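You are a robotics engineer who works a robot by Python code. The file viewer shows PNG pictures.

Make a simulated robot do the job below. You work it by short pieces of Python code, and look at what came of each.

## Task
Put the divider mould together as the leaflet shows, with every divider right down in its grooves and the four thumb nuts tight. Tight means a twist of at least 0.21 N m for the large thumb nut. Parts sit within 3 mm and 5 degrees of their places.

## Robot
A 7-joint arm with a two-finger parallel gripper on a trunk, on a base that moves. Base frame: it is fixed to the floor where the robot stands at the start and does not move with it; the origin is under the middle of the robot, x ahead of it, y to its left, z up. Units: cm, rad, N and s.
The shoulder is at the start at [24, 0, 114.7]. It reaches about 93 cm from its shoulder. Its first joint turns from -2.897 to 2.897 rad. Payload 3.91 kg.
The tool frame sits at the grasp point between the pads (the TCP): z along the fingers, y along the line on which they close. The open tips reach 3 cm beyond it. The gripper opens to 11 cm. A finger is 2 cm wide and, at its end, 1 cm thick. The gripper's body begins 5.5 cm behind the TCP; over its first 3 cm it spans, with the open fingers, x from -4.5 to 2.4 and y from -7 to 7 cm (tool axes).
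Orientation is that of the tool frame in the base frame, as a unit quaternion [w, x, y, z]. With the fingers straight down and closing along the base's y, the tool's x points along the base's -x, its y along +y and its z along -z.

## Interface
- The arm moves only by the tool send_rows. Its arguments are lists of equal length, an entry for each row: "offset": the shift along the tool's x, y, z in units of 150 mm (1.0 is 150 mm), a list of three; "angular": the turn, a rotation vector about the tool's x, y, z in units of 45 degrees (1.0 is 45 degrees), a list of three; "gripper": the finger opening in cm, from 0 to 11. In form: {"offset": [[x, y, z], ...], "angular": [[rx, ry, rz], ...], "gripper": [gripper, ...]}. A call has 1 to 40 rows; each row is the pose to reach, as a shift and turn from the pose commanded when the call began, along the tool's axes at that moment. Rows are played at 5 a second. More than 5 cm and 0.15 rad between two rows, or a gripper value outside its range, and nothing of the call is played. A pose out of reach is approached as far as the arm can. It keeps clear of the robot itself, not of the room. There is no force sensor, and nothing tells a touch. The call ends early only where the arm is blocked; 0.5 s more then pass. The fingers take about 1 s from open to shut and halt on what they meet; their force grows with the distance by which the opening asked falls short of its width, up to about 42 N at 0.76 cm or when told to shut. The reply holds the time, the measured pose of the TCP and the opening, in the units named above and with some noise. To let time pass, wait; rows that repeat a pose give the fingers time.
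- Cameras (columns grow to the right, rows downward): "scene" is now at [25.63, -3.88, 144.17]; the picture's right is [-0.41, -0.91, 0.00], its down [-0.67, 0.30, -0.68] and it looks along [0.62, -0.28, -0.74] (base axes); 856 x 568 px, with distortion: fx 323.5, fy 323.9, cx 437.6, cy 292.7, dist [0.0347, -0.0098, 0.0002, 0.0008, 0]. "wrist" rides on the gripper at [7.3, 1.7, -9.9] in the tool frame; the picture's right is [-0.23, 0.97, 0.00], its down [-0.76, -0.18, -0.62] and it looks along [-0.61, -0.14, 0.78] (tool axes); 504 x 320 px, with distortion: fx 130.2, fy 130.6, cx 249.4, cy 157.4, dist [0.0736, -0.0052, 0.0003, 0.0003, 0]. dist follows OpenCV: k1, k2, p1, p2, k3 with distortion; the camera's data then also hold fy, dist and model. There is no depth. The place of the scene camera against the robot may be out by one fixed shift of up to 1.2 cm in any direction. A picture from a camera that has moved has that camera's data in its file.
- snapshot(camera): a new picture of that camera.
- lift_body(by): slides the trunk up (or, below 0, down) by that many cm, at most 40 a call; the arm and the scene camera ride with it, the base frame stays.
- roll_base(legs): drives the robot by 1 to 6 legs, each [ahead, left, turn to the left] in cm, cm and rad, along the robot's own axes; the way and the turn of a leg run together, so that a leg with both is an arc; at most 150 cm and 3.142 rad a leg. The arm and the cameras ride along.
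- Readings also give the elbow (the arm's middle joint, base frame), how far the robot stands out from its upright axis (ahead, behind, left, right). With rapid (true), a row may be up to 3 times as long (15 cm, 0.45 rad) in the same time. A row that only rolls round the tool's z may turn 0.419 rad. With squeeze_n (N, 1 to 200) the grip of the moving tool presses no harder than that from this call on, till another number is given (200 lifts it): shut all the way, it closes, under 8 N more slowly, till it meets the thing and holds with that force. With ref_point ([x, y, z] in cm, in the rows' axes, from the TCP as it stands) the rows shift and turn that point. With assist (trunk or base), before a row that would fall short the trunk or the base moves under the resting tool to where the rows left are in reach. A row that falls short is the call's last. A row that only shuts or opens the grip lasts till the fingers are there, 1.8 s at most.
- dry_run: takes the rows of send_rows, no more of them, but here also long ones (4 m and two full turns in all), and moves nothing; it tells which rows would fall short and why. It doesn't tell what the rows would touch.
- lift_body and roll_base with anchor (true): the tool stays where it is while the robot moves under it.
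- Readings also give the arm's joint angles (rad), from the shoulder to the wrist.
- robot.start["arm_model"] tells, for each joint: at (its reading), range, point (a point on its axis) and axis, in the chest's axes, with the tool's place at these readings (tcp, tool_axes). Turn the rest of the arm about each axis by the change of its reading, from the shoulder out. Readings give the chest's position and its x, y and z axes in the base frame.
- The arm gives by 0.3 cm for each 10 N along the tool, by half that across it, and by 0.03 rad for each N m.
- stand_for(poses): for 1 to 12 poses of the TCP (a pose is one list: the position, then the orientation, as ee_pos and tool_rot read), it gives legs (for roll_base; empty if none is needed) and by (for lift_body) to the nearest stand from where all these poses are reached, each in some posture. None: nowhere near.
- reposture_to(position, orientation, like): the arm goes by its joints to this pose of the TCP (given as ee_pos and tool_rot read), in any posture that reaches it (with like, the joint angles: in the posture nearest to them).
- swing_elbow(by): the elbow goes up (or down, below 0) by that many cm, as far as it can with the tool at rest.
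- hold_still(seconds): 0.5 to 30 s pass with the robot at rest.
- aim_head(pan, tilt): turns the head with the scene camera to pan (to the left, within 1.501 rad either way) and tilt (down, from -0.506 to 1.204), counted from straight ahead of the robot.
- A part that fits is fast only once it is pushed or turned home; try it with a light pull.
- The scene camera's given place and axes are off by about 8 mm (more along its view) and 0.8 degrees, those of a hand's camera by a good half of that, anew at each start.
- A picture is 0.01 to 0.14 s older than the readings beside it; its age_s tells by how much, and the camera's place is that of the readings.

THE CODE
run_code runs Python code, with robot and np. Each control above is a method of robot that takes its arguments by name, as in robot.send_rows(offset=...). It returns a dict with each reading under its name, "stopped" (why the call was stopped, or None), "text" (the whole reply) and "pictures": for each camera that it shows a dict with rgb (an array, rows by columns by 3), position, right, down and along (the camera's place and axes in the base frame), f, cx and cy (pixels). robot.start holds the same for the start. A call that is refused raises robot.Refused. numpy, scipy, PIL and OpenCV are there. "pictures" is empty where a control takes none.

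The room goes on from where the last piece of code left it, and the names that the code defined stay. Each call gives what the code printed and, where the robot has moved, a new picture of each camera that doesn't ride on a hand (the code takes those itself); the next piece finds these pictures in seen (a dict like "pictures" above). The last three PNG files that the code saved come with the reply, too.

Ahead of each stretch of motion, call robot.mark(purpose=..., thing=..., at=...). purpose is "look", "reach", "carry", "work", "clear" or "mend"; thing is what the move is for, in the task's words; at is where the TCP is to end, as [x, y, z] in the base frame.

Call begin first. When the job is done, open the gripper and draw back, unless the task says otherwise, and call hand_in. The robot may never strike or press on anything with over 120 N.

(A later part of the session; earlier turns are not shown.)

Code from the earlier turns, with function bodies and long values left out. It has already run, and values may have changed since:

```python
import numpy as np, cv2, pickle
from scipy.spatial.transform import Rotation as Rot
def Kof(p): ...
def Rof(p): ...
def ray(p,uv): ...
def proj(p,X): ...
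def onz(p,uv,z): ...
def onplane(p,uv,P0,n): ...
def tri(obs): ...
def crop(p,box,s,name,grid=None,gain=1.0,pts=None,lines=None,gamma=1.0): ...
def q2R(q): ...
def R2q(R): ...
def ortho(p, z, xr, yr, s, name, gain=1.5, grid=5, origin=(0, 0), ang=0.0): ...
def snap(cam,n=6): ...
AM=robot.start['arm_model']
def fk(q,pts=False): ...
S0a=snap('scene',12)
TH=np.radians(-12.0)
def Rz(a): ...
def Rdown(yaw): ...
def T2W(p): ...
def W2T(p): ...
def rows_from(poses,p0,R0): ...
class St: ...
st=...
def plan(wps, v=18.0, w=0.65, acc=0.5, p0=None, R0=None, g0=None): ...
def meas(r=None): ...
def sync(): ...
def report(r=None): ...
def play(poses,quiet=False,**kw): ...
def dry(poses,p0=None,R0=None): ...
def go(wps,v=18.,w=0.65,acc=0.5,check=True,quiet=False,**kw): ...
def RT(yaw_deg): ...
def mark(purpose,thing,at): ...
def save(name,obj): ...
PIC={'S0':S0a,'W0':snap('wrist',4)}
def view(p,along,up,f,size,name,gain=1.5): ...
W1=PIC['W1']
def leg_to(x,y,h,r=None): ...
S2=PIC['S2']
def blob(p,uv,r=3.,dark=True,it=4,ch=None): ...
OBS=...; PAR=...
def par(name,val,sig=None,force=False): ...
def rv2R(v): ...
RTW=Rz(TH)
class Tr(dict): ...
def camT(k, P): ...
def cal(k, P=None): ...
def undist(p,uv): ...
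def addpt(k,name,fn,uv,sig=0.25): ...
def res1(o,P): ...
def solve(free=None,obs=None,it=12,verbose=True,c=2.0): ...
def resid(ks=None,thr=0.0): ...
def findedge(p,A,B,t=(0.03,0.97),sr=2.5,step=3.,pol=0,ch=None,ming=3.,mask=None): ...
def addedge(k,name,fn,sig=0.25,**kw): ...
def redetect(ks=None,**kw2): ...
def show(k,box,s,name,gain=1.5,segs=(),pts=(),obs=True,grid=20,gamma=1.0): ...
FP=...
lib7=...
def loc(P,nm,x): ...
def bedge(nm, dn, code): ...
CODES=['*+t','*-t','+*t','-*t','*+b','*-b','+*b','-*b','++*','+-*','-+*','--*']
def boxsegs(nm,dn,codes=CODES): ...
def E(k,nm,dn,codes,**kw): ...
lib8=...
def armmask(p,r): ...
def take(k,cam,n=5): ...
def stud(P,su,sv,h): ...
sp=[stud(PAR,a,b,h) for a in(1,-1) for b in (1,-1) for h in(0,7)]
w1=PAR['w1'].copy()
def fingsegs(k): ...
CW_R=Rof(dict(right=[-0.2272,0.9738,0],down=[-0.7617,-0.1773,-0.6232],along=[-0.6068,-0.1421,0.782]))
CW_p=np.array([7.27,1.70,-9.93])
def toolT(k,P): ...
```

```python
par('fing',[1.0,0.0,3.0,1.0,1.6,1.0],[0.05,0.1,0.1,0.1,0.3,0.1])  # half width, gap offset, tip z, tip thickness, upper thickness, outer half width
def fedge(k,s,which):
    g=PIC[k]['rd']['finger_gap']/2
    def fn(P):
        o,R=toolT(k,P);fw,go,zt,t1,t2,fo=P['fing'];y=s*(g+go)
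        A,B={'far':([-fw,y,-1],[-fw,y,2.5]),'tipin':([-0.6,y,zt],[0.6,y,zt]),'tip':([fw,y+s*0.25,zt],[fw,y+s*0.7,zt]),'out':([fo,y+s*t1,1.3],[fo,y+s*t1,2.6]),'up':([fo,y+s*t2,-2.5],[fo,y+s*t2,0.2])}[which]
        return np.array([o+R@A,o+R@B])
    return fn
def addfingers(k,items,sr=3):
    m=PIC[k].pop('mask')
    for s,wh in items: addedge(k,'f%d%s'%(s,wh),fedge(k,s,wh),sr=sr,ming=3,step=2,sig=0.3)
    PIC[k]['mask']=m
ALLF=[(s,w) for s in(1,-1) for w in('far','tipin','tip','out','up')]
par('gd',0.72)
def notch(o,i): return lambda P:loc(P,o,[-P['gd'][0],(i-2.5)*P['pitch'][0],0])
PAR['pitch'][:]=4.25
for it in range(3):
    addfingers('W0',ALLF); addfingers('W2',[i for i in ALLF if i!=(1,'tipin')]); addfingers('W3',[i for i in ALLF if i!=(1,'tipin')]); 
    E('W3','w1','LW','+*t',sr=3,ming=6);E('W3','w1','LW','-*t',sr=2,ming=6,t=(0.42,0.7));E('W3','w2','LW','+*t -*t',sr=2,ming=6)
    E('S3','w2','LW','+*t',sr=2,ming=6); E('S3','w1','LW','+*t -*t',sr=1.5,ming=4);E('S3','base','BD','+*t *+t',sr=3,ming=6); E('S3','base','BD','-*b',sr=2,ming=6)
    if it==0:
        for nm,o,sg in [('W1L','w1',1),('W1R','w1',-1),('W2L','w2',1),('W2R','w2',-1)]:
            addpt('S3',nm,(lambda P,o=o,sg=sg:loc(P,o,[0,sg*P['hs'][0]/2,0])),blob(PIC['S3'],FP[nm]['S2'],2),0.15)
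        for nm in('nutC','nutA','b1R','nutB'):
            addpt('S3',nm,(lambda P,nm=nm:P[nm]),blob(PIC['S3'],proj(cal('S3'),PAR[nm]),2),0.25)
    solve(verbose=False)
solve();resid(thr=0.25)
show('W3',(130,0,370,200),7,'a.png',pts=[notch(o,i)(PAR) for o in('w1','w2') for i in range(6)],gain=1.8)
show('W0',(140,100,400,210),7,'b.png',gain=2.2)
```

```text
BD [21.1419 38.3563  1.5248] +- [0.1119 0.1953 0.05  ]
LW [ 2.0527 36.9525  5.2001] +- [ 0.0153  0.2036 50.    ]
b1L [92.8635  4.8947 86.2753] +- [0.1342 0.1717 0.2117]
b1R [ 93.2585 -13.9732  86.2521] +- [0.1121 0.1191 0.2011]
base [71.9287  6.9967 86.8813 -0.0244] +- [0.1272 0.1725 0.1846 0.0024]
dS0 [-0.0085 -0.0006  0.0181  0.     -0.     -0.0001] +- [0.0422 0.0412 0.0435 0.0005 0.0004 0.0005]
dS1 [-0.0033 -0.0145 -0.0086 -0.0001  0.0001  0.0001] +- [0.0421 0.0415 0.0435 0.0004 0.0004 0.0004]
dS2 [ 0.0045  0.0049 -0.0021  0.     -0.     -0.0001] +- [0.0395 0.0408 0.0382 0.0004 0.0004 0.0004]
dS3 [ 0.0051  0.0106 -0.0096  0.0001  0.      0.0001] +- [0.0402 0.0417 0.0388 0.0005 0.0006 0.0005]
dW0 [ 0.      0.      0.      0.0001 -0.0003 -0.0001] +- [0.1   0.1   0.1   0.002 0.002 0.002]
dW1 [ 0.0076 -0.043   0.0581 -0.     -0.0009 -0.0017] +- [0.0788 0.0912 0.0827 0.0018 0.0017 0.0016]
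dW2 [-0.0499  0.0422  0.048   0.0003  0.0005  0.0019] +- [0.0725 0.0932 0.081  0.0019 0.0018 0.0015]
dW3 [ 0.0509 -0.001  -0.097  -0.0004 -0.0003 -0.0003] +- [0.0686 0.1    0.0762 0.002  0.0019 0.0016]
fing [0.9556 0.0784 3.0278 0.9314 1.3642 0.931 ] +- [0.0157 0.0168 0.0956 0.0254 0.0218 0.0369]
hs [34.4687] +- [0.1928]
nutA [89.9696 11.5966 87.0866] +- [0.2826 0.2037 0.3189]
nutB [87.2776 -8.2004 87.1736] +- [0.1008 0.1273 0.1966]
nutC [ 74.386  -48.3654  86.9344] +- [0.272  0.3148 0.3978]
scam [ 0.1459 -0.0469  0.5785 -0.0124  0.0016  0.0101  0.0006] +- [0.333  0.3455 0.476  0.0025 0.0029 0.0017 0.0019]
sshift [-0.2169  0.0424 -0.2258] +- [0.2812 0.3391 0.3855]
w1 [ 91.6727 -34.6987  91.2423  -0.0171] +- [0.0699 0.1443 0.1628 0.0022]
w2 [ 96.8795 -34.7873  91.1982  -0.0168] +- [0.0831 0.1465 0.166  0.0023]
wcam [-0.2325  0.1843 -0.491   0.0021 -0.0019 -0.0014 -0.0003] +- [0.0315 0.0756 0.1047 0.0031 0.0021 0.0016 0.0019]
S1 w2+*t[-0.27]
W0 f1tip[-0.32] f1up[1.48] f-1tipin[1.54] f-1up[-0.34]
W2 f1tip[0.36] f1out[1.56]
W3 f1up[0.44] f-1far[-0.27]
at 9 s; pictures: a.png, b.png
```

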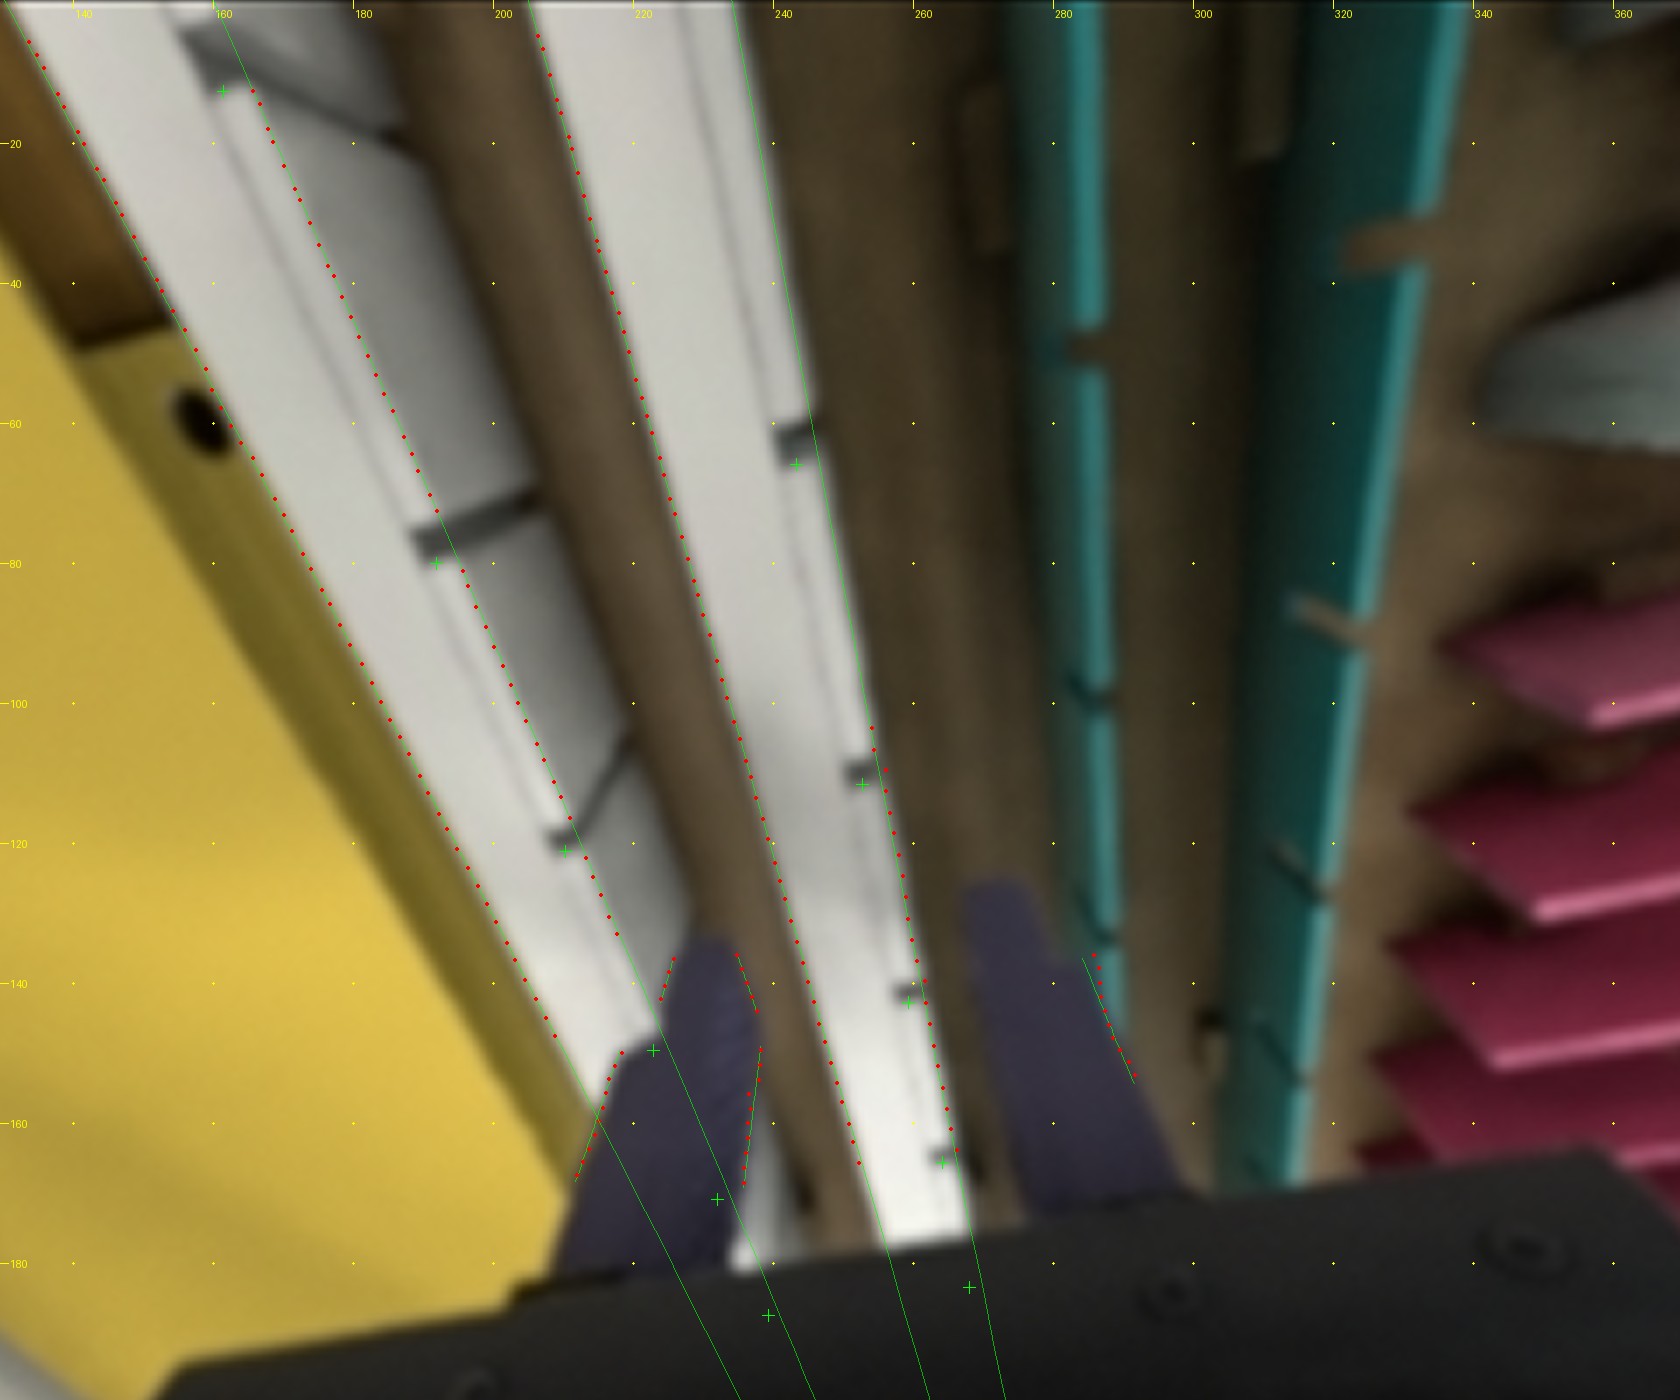

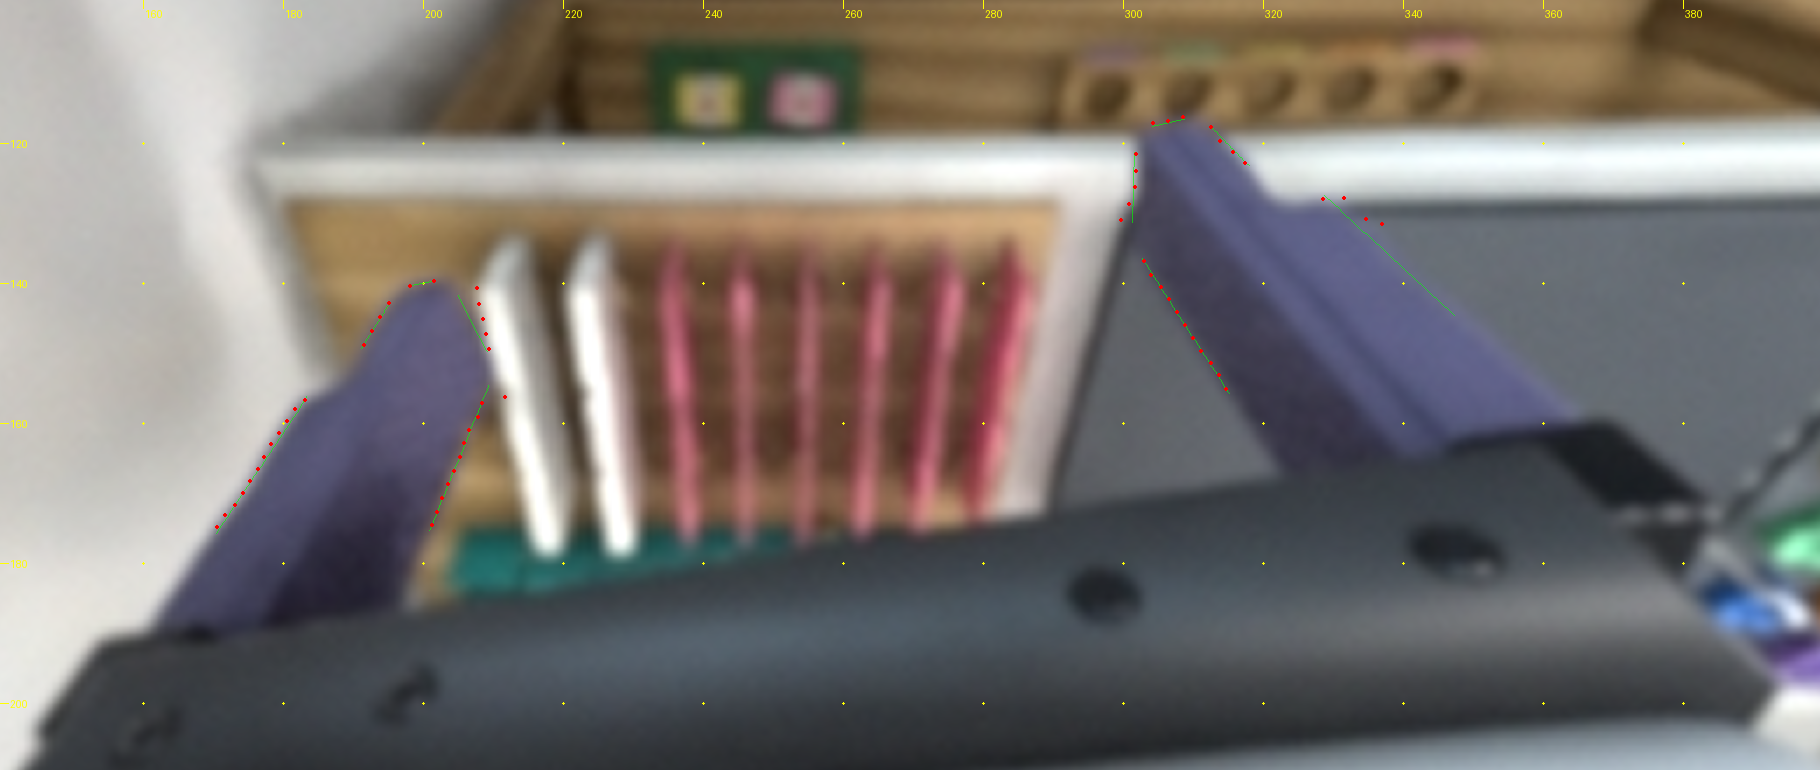

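```python
lib9=r'''
def profile(p,A,B,n=121,ch=None,side=None):
    ts=np.linspace(0,1,n);X=np.array(A)+(np.array(B)-np.array(A))*ts[:,None];a=p['rgb'].astype(np.float32);pr=0
    offs=[np.zeros(3)] if side is None else [-np.array(side),np.zeros(3),np.array(side)]
    for o in offs:
        uv=proj(p,X+o).astype(np.float32); pr=pr+cv2.remap(a,uv[:,0][None],uv[:,1][None],cv2.INTER_CUBIC,borderMode=cv2.BORDER_REPLICATE)[0]/len(offs)
    return ts,(pr.mean(1) if ch is None else pr@np.array(ch,float)),proj(p,X)
def addline(k,name,fn,scan,half=0.8,dark=True,ch=None,sig=0.2,minc=10,ts=(0.5,),side=0.06):
    # fn: centre line of a thin feature; scan: unit direction across it
    OBS[:]=[o for o in OBS if not(o['k']==k and o['name']==name)]
    p=cal(k);A,B=fn(PAR);H,W=p['rgb'].shape[:2];out=[];ws=[];scan=np.array(scan,float);al=(B-A)/np.linalg.norm(B-A)
    for t in ts:
        C=A+(B-A)*t
        if ((C-p['position'])@p['along'])/np.linalg.norm(C-p['position'])<0.35: continue
        s,I,uv=profile(p,C-scan*half,C+scan*half,ch=ch,side=al*side)
        if uv.min()<1 or uv[:,0].max()>W-2 or uv[:,1].max()>H-2: continue
        if p.get('mask') is not None and p['mask'][np.round(uv[20:-20,1]).astype(int),np.round(uv[20:-20,0]).astype(int)].any(): continue
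        if not dark: I=-I
        j=25+np.argmin(I[25:-25]);lo=I[j];hl=I[:j].max();hr=I[j:].max()
        if min(hl,hr)-lo<minc: continue
        a=j;tl=(lo+hl)/2;tr=(lo+hr)/2
        while a>0 and I[a]<tl:a-=1
        b=j
        while b<len(I)-1 and I[b]<tr:b+=1
        sa=a+(I[a]-tl)/(I[a]-I[a+1]);sb=b-(I[b]-tr)/(I[b]-I[b-1])
        m=(sa+sb)/2/(len(I)-1);out.append(proj(p,C+scan*half*(2*m-1)));ws.append((sb-sa)/(len(I)-1)*2*half)
    if out: OBS.append(dict(k=k,name=name,fn=fn,kind='l',uv=np.array(out),n=undist(PIC[k],out),sig=sig)); return float(np.round(np.mean(ws),2))
def notches(k,o,idx=range(6),**kw):
    out=[]
    for i in idx:
        fn=lambda P,i=i:loc(P,o,[[-1.0,(i-2.5)*P['pitch'][0],0],[-0.58,(i-2.5)*P['pitch'][0],0]])
        out.append(addline(k,o+'n%d'%i,fn,loc(PAR,o,[0,1,0])-loc(PAR,o,[0,0,0]),**kw))
    return out
def eul(R): 
    # yaw of tool x (deg) and tilt (mrad about u, v)
    yaw=np.arctan2(R[1,0],R[0,0]); e=Rot.from_matrix(R@Rdown(yaw).T).as_rotvec(); return np.round(np.degrees(yaw),3),np.round(e[:2]*1000,1)
def offs(k):
    o,R=toolT(k,PAR);cp,cR=PIC[k]['cmd'];rd=PIC[k]['rd']
    print(k,'tool',o,eul(R),'| vis-cmd',o-W2T(cp),np.round(Rot.from_matrix(R@(RTW.T@cR).T).as_rotvec()*1000,1),'| vis-read',o-W2T(rd['ee_pos']),'| d',PAR['d'+k][:3],np.round(PAR['d'+k][3:]*1000,1))
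'''
open('lib.py','a').write(lib9); exec(lib9)
OBS[:]=[o for o in OBS if not((o['k'],o['name']) in [('W0','f1up'),('W0','f-1tipin'),('W2','f1out'),('W3','f1up')])]
for it in range(2):
    for k in ('W2','W3'):
        for o in('w1','w2'): print(k,o,notches(k,o))
    solve(verbose=False)
solve();resid(thr=0.25);offs('W3')
```

```text
W2 w1 [0.45, 0.41, 0.47, 0.57, None, None]
W2 w2 [0.43, 0.41, 0.5, 0.56, 0.62, 0.74]
W3 w1 [None, 0.41, 0.43, 0.45, None, None]
W3 w2 [None, 0.41, 0.42, None, None, None]
W2 w1 [0.45, 0.41, 0.46, 0.57, None, None]
W2 w2 [0.43, 0.41, 0.5, 0.55, 0.62, 0.74]
W3 w1 [None, 0.41, 0.43, 0.45, None, None]
W3 w2 [None, 0.41, 0.42, None, None, None]
BD [21.2092 38.4668  1.5268] +- [0.0911 0.1601 0.0499]
LW [ 2.0566 37.1093  5.2002] +- [ 0.0144  0.1416 50.    ]
b1L [92.8718  4.92   86.0788] +- [0.1333 0.17   0.2001]
b1R [ 93.2441 -13.9992  86.0876] +- [0.1119 0.1068 0.1948]
base [71.871   7.0574 86.697  -0.0251] +- [0.1202 0.1697 0.1698 0.0024]
dS0 [-0.0114  0.0031  0.0192  0.0001 -0.     -0.    ] +- [0.0422 0.0411 0.0435 0.0005 0.0004 0.0005]
dS1 [-0.0061 -0.0096 -0.0076 -0.0001  0.0001  0.0001] +- [0.0421 0.0413 0.0435 0.0004 0.0004 0.0004]
dS2 [ 0.0074  0.0008 -0.0034  0.     -0.     -0.0001] +- [0.0395 0.0407 0.0382 0.0004 0.0004 0.0004]
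dS3 [ 0.0079  0.0073 -0.0113  0.     -0.      0.    ] +- [0.0401 0.0417 0.0388 0.0005 0.0006 0.0005]
dW0 [ 0.      0.      0.      0.0001 -0.0001 -0.    ] +- [0.1   0.1   0.1   0.002 0.002 0.002]
dW1 [ 0.0043 -0.0756  0.0756  0.     -0.001  -0.002 ] +- [0.0776 0.0857 0.0807 0.0018 0.0017 0.0015]
dW2 [-0.039   0.0388  0.0338 -0.0004  0.0003  0.002 ] +- [0.0717 0.0732 0.0735 0.0018 0.0018 0.0015]
dW3 [ 0.0436  0.0302 -0.097  -0.0001 -0.0001 -0.0002] +- [0.0685 0.0721 0.0711 0.0019 0.0019 0.0016]
fing [0.9695 0.0612 3.0184 0.9098 1.3476 0.9247] +- [0.0159 0.0173 0.0956 0.0277 0.0236 0.0393]
hs [34.6196] +- [0.1315]
nutA [89.9578 11.6523 86.919 ] +- [0.2838 0.2002 0.3151]
nutB [87.2595 -8.2006 86.9941] +- [0.1009 0.1228 0.1876]
nutC [ 74.2714 -48.4817  86.7918] +- [0.2607 0.2829 0.3968]
pitch [4.2753] +- [0.0199]
scam [ 0.1468  0.0647  0.4095 -0.012   0.0032  0.0105  0.0004] +- [0.3291 0.3391 0.4336 0.0025 0.0024 0.0017 0.0019]
sshift [-0.2216  0.1642 -0.309 ] +- [0.2806 0.3282 0.3839]
w1 [ 91.6565 -34.8027  91.085   -0.0174] +- [0.0699 0.0738 0.1582 0.0022]
w2 [ 96.8686 -34.8953  91.055   -0.0169] +- [0.0804 0.0752 0.1618 0.0023]
wcam [-0.2306  0.1786 -0.3809  0.0042 -0.0012 -0.      0.0002] +- [0.0314 0.0727 0.1092 0.0027 0.0021 0.0017 0.0019]
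S1 w2+*t[-0.27]
W2 f1tip[0.39]
W3 f-1far[-0.31]
W3 tool [ 91.603 -34.505  95.847] (np.float64(-90.814), array([-0.3,  2.2])) | vis-cmd [0.017 0.153 0.347] [-0.3  2.2  3.2] | vis-read [-0.054  0.094  0.067] | d [ 0.044  0.03  -0.097] [-0.1 -0.1 -0.2]
at 9 s; pictures: none, as the robot has not moved
```

```python
def corr(k):
    # offset between the pose seen and the pose commanded, table frame
    o,R=toolT(k,PAR);cp,cR=PIC[k]['cmd']; return o-W2T(cp), R@(RTW.T@cR).T
def WP(p,R,c=None,**kw):
    # waypoint from a wanted pose in the table frame; c=(dp,dR) known offset
    p=np.array(p,float)
    if np.ndim(R)==0: R=Rdown(np.radians(R))
    if c is not None: p=p-c[0]; R=c[1].T@R
    return dict(p=T2W(p),R=RTW@R,**kw)
def grip(g,**kw):
    return play([(st.p,st.R,g)],**kw)
c=corr('W3');w1=PAR['w1']
r=go([WP([w1[0],w1[1],90.5],-90+np.degrees(w1[3]),c)],v=8)
r=grip(0,squeeze_n=40)
take('W4','wrist')
for it in range(2):
    E('W4','w2','LW','+*t -*t',sr=3,ming=6);notches('W4','w2');solve(verbose=False)
offs('W4')
show('W4',(60,0,420,200),4.5,'a.png',segs=boxsegs('w1','LW',['+*t','-*t']),gain=1.6)
```

```text
t 10.3 T [ 91.631 -34.769  90.23 ] err [-0.009  0.187  0.077] rot err(mrad) [-1.9  3.5  7.5] gap 3.59 q [-0.276, 1.578, 1.681, 1.433, 1.546, 1.464, 0.431] elbow [ 73.9  -3.5 114.7] chest z 114.76 stopped None
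t 11.1 T [ 91.617 -34.751  90.23 ] err [-0.022  0.204  0.077] rot err(mrad) [-1.1 -5.   7.5] gap 1.97 q [-0.279, 1.58, 1.682, 1.442, 1.553, 1.459, 0.426] elbow [ 74.1  -3.3 114.6] chest z 114.76 stopped None
W4 tool [ 91.624 -34.828  90.465] (np.float64(-90.764), array([-0.8, -5.4])) | vis-cmd [-0.016  0.128  0.311] [-1.2 -3.2  7.3] | vis-read [ 0.007 -0.077  0.235] | d [-0.059  0.016  0.061] [-0.2 -0.3  0.2]
at 11 s; pictures: scene, a.png
```

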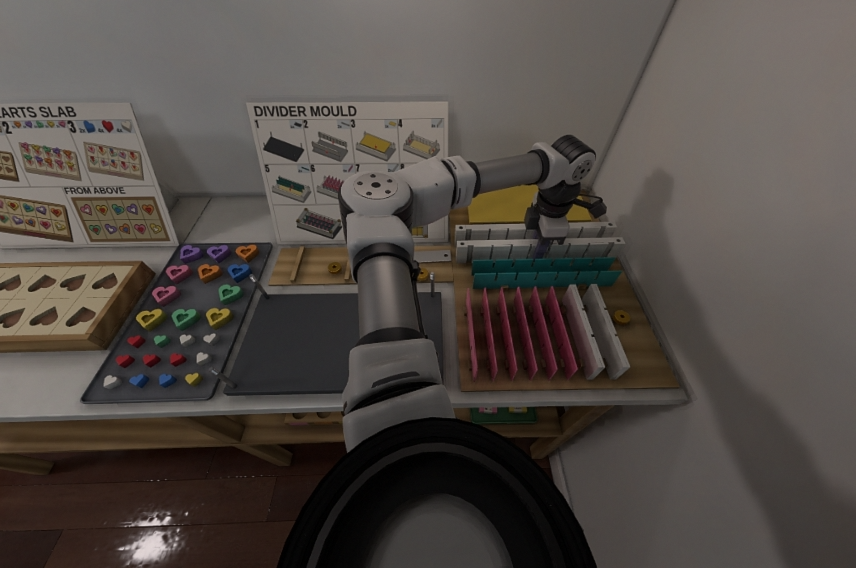

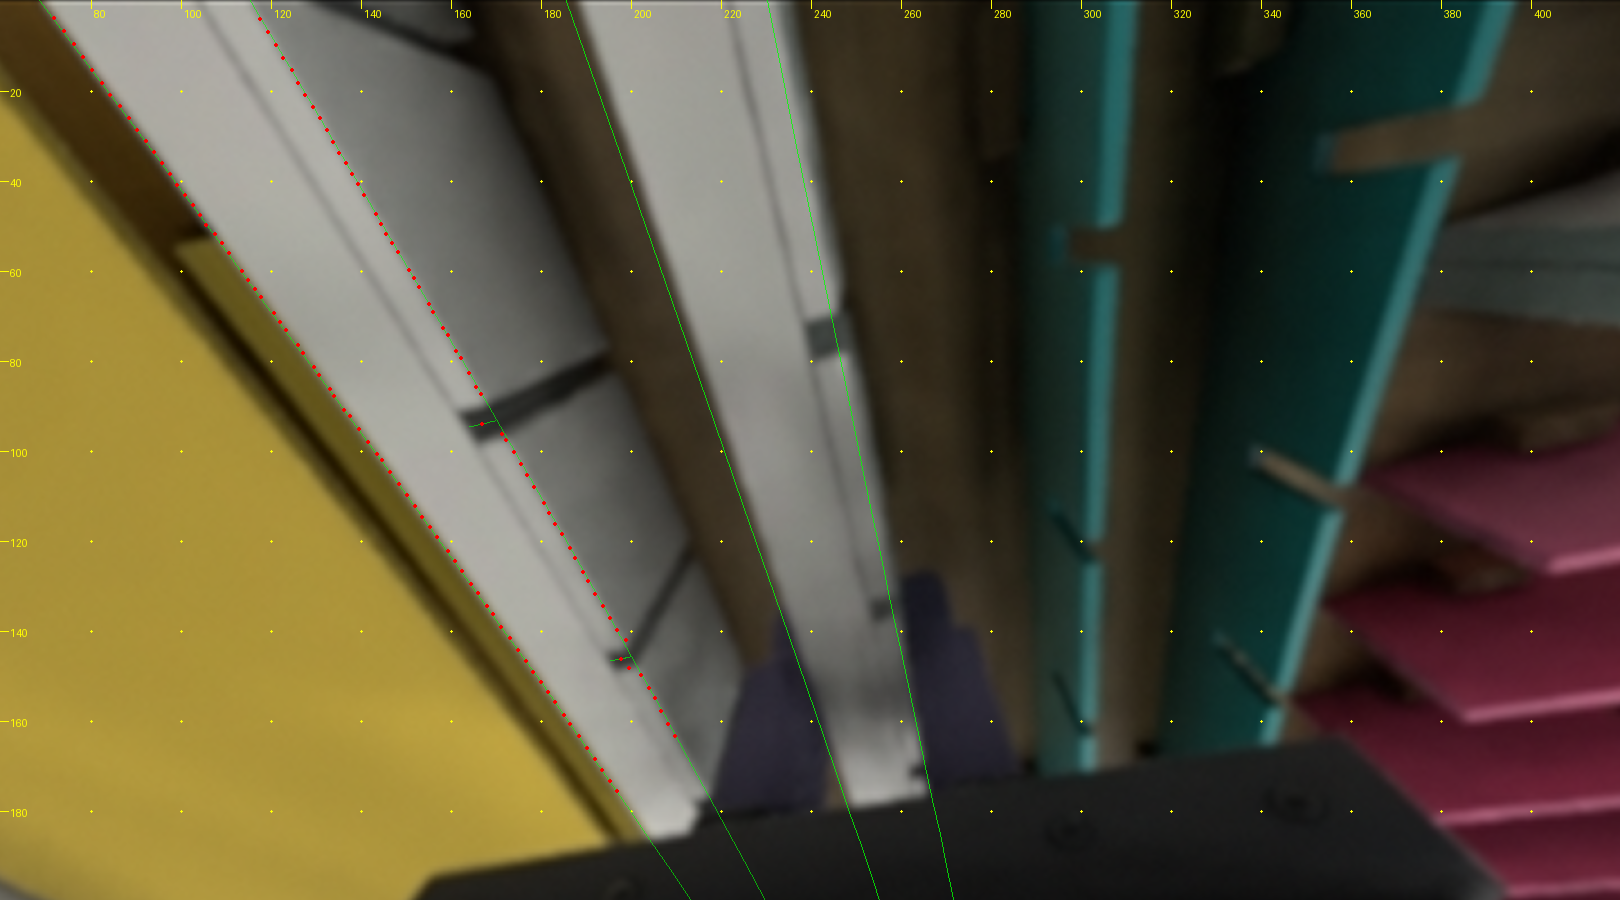

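```python
def fkT(rd):
    pos,R=fk(rd['joint angles']);C=np.array(rd['chest position']);A=np.array(rd['chest axes']).T
    U,S,Vt=np.linalg.svd(A);A=U@Vt
    return W2T(C+A@pos),RTW.T@A@R
for k in ['W0','W1','W2','W3','W4']:
    rd=PIC[k]['rd'];o,R=fkT(rd);o1,R1=toolT(k,PAR);o0,R0_=toolT(k,{**PAR,'d'+k:np.zeros(6)})
    rv=lambda A,B:np.round(Rot.from_matrix(A@B.T).as_rotvec()*1000,1)
    print(k,'vis-fk',o1-o,rv(R1,R),'cam-fk',o0-o,rv(R0_,R),'read-fk',W2T(rd['ee_pos'])-o,rv(RTW.T@q2R(rd['tool_rot']),R),rd['chest position'],rd['robot x, y, heading'])
for k in ['S0','S1','S2','S3']: print(PIC[k]['position'],PIC[k]['right'],PIC[k]['along'])
print(seen['scene']['position'],seen['scene']['along'])
print(st.last['text'])
```

```text
W0 vis-fk [-0.005  0.061 -0.168] [0.2 0.9 0.5] cam-fk [-0.006  0.06  -0.169] [0.  1.  0.5] read-fk [-0.037  0.016 -0.209] [0.3 1.  0.5] [14.03, -0.01, 114.94] [0.08, -0.07, -0.001]
W1 vis-fk [0.003 0.092 0.043] [ 0.3 -0.9 -1.8] cam-fk [-0.028  0.149 -0.013] [ 0.1 -0.1  0. ] read-fk [ 0.008  0.047 -0.071] [ 1.   0.7 -1.6] [14.04, -0.11, 114.67] [0.08, -0.07, -0.001]
W2 vis-fk [-0.052 -0.028  0.076] [-0.   2.4  0.6] cam-fk [-0.023 -0.053  0.056] [ 0.4  2.3 -1.4] read-fk [-0.003 -0.169 -0.231] [ 0.8  0.4 -3.3] [25.73, -15.68, 114.76] [11.99, -12.72, -0.208]
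W3 vis-fk [ 0.051 -0.017  0.081] [-0.6  0.7  0.2] cam-fk [-0.026 -0.022  0.207] [-0.4  0.8  0.6] read-fk [ 0.074 -0.088  0.043] [-1.7 -0.2  1.5] [25.73, -15.68, 114.76] [11.99, -12.72, -0.208]
W4 vis-fk [-0.039 -0.043  0.094] [-0.6  1.   2.4] cam-fk [ 0.018 -0.058  0.034] [-0.4  1.3  2.2] read-fk [-0.046  0.034 -0.141] [-0.5 -0.8  2.6] [25.73, -15.68, 114.76] [11.99, -12.72, -0.208]
[ 25.63  -3.88 144.17] [-0.409 -0.912  0.   ] [ 0.618 -0.278 -0.735]
[ 25.64  -3.88 144.11] [-0.409 -0.912  0.   ] [ 0.618 -0.278 -0.735]
[ 37.21 -18.41 143.25] [-0.236 -0.972  0.   ] [ 0.589 -0.143 -0.795]
[ 37.22 -18.42 143.25] [-0.236 -0.972  0.   ] [ 0.589 -0.143 -0.795]
[ 37.22 -18.41 143.25] [ 0.589 -0.143 -0.795]
t: 11.1
ee_pos: [82.39, -53.04, 90.23]
tool_rot: [0.002, -0.624, 0.781, -0.003]
finger_gap: 1.97
joint angles: [-0.279, 1.58, 1.682, 1.442, 1.553, 1.459, 0.426]
elbow: [71.8, -18.64, 114.62]
joints allow a turn about the tool's z of: [2.443, -3.491]
trunk travel left (down, up): [-66.2, 2.1]
robot x, y, heading: [11.99, -12.72, -0.208]
stands out: [82.8, 34.0, 34.0, 34.9]
chest position: [25.73, -15.68, 114.76]
chest axes: [[0.9785, -0.2065, 0.0], [0.2065, 0.9785, 0.0], [0.0, 0.0, 1.0]]
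head pan, tilt: [-0.03, 0.92]
at 11 s; pictures: none, as the robot has not moved
```

```python
lib10=r'''
if 'STAND' not in globals(): STAND={}; st.stand=1
def fkS(q,s):
    C,A=STAND[s];pos,R,J=fk(q,True)
    Jm=np.zeros((6,7));T=np.eye(3)
    for i in range(7):
        a=np.array(AM['axis'][i]);a=a/np.linalg.norm(a);aw=A@T@a
        Jm[:3,i]=np.cross(aw,A@(pos-J[i]));Jm[3:,i]=aw;T=T@rv2R(a*(q[i]-AM['at'][i]))
    U,S,Vt=np.linalg.svd(A@R)
    return C+A@pos,U@Vt,Jm
def newstand(s,rd):
    A=np.array(rd['chest axes']).T;STAND[s]=(W2T(rd['chest position']),Rz(np.arctan2(A[1,0],A[0,0])-TH));st.stand=s
def toolq(f,s,P):
    o,R,J=f;e=J@P['dq'];c=P['ch%d'%s]
    o=o+e[:3]+c[:3]+np.cross(c[3:],o-STAND[s][0]); return o,rv2R(e[3:]+c[3:])@R
def toolT(k,P):
    p=PIC[k]
    if '_f' not in p: p['_f']=fkS(p['rd']['joint angles'],p['stand'])
    o,R=toolq(p['_f'],p['stand'],P)
    d=P['d'+k]
    if p['rgb'].shape[1]>600: return o,R
    return o+d[:3],rv2R(d[3:6])@R
def now(rd=None):
    return toolq(fkS((rd or st.last)['joint angles'],st.stand),st.stand,PAR)
def camT(k,P):
    p=PIC[k]
    if p['rgb'].shape[1]>600:
        if '_R' not in p: p['_R']=Rof(p)@RTW; p['_o']=W2T(p['position'])
        e=P['scam']; R=rv2R(e[3:6]).T@p['_R']; o=p['_o']+p['_R'].T@e[:3]+P['sshift']
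        d=P['d'+k]; return o+d[:3],R@rv2R(d[3:6]).T,1+e[6]
    o,R=toolT(k,P);e=P['wcam']
    return o+R@(CW_p+CW_R.T@e[:3]),rv2R(e[3:6]).T@CW_R@R.T,1+e[6]
def take(k,cam,n=5):
    p=snap(cam,n);p['rd']={a:b for a,b in st.last.items() if a!='pictures'};p['mask']=armmask(p,st.last);p['cmd']=(st.p.copy(),st.R.copy());p['stand']=st.stand;PIC[k]=p
    OBS[:]=[o for o in OBS if o['k']!=k]
    par('d'+k,[0]*6,[0.03]*3+[0.0005]*3 if cam=='scene' else [0.05]*3+[0.001]*3,force=True);return p
def report(r=None):
    r=r or st.last;o,R=now(r);e=Rot.from_matrix(R@(RTW.T@st.R).T).as_rotvec()
    J=fkS(r['joint angles'],st.stand)[2];Wt=np.diag([1,1,1,30,30,30.]);dq=np.linalg.pinv(Wt@J)@Wt@np.r_[o-W2T(st.p),e]
    y,tl=eul(R)
    print('t',r['t'],'tool',o,'yaw %.2f'%y,tl,'| act-cmd',o-W2T(st.p),np.round(e*1000,1),'dq',np.round(dq*1000,1),'| gap',r['finger_gap'],'q',r['joint angles'],'cz',r['chest position'][2],r['stopped'] or '')
def cnow():
    o,R=now();return o-W2T(st.p),R@(RTW.T@st.R).T
'''
open('lib.py','a').write(lib10); exec(lib10)
newstand(0,PIC['W1']['rd']);newstand(1,st.last)
par('ch0',[0]*6,[0.15]*3+[0.001,0.001,0.003]);par('ch1',[0]*6,1e-6);par('dq',[0]*7,0.001)
for k,p in PIC.items():
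    p['stand']=0 if k[1] in '01' else 1
    par('d'+k,[0]*6,[0.03]*3+[0.0005]*3 if k[0]=='S' else [0.05]*3+[0.001]*3,force=True)
solve();resid(thr=0.25)
for cp,cR,rd in st.log[1:]:
    o,R=now(rd);print(o-W2T(cp),np.round(Rot.from_matrix(R@(RTW.T@cR).T).as_rotvec()*1000,1))
T=loc(PAR,'base',[PAR['ss'][0]/2,0,0]);print(T)
mark('carry','long wall',T2W([T[0],T[1],91.3]))
o,R=now()
r=go([WP([o[0],o[1],96],-90.8,v=9,r=3),WP([o[0]-2,o[1]+4,102.5],-90.8,r=6),WP([T[0]+1,T[1]-5,102.5],-91.4,r=4),WP([T[0],T[1],100.6],-91.44,v=9)],v=18)
take('W5','wrist');take('S5','scene')
show('W5',(0,0,504,320),3,'a.png',segs=boxsegs('base','BD'),gain=1.6)
show('S5',(200,150,520,420),5,'b.png',gain=1.7)
```

```text
BD [21.1704 38.4003  1.5229] +- [0.0871 0.1527 0.0496]
LW [ 2.0471 37.0363  5.2001] +- [ 0.0129  0.1352 50.    ]
b1L [92.8687  4.8414 86.0702] +- [0.1312 0.1841 0.1963]
b1R [ 93.2806 -14.0519  86.0435] +- [0.1053 0.1254 0.1859]
base [71.896   6.9494 86.7061 -0.0245] +- [0.1206 0.1806 0.1658 0.0026]
ch0 [ 0.0306  0.0874  0.0049  0.0003 -0.0002 -0.0011] +- [0.0899 0.1193 0.1045 0.001  0.0009 0.0014]
ch1 [0. 0. 0. 0. 0. 0.] +- [0. 0. 0. 0. 0. 0.]
dS0 [-0.0038  0.0009  0.0083  0.0001 -0.     -0.    ] +- [0.0275 0.0273 0.0281 0.0004 0.0004 0.0005]
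dS1 [-0.0029 -0.0062 -0.0045 -0.0001  0.0001  0.    ] +- [0.0275 0.0274 0.0281 0.0004 0.0004 0.0004]
dS2 [ 0.0023  0.0006  0.0002  0.     -0.0001 -0.0001] +- [0.0261 0.0268 0.0257 0.0004 0.0004 0.0004]
dS3 [ 0.0034  0.005  -0.0051  0.0001 -0.      0.0001] +- [0.0261 0.0268 0.0257 0.0004 0.0004 0.0004]
dW0 [ 0.  0.  0. -0. -0. -0.] +- [0.05  0.05  0.05  0.001 0.001 0.001]
dW1 [ 0.0034  0.0097  0.0005  0.0003 -0.0002 -0.0004] +- [0.0482 0.049  0.0485 0.001  0.001  0.001 ]
dW2 [-0.0553 -0.0024 -0.0187 -0.0001  0.0004  0.0002] +- [0.0362 0.0363 0.0428 0.001  0.001  0.0009]
dW3 [ 0.0632  0.0015 -0.0023 -0.     -0.0001  0.0001] +- [0.032  0.0306 0.0383 0.001  0.001  0.0009]
dW4 [-0.0087 -0.0095  0.0235 -0.0002 -0.0001  0.0001] +- [0.0365 0.0343 0.0422 0.001  0.001  0.001 ]
dq [-0.      0.0003 -0.0004 -0.0001  0.0001 -0.0002 -0.    ] +- [0.001 0.001 0.001 0.001 0.001 0.001 0.001]
fing [0.9703 0.06   3.0197 0.9107 1.3466 0.9236] +- [0.0158 0.0172 0.0956 0.0276 0.0236 0.0392]
hs [34.5459] +- [0.1245]
nutA [89.9734 11.5603 86.8946] +- [0.2799 0.2119 0.3097]
nutB [87.2796 -8.2662 86.9787] +- [0.0984 0.1395 0.1823]
nutC [ 74.3812 -48.5071  86.7212] +- [0.2593 0.2784 0.3902]
pitch [4.2736] +- [0.017]
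scam [ 0.2394 -0.0178  0.5888 -0.0125  0.0015  0.0101  0.0006] +- [0.3197 0.3282 0.4253 0.0023 0.0024 0.0019 0.0019]
sshift [-0.2605  0.0697 -0.3064] +- [0.2559 0.3229 0.3803]
w1 [ 91.7184 -34.8219  91.0178  -0.017 ] +- [0.0616 0.0822 0.1483 0.0024]
w2 [ 96.9355 -34.9112  90.9764  -0.017 ] +- [0.0678 0.0861 0.1498 0.0025]
wcam [-0.2382  0.1913 -0.3835  0.0052 -0.0007 -0.0001  0.0009] +- [0.0305 0.0711 0.1085 0.0024 0.002  0.0017 0.0018]
S1 w2+*t[-0.26]
W2 f1tip[0.39]
W3 f-1far[-0.32]
[0.011 0.139 0.267] [-0.3  1.   2.9]
[0.057 0.164 0.208] [-0.6  4.3  6.7]
[0.039 0.162 0.248] [-1.1 -4.7  5. ]
[81.343  6.718 86.706]
t 15.7 tool [ 81.197   6.948 101.049] yaw -91.47 [-0.9 -0. ] | act-cmd [-0.146  0.23   0.449] [-0.9 -0.  -0.6] dq [-6.5  4.6 -8.6 -0.7 -8.1  5.9  6.4] | gap 1.97 q [-1.353, 1.669, 1.461, 1.941, 1.438, 1.637, 1.0] cz 114.49
at 16 s; pictures: scene, a.png, b.png
```

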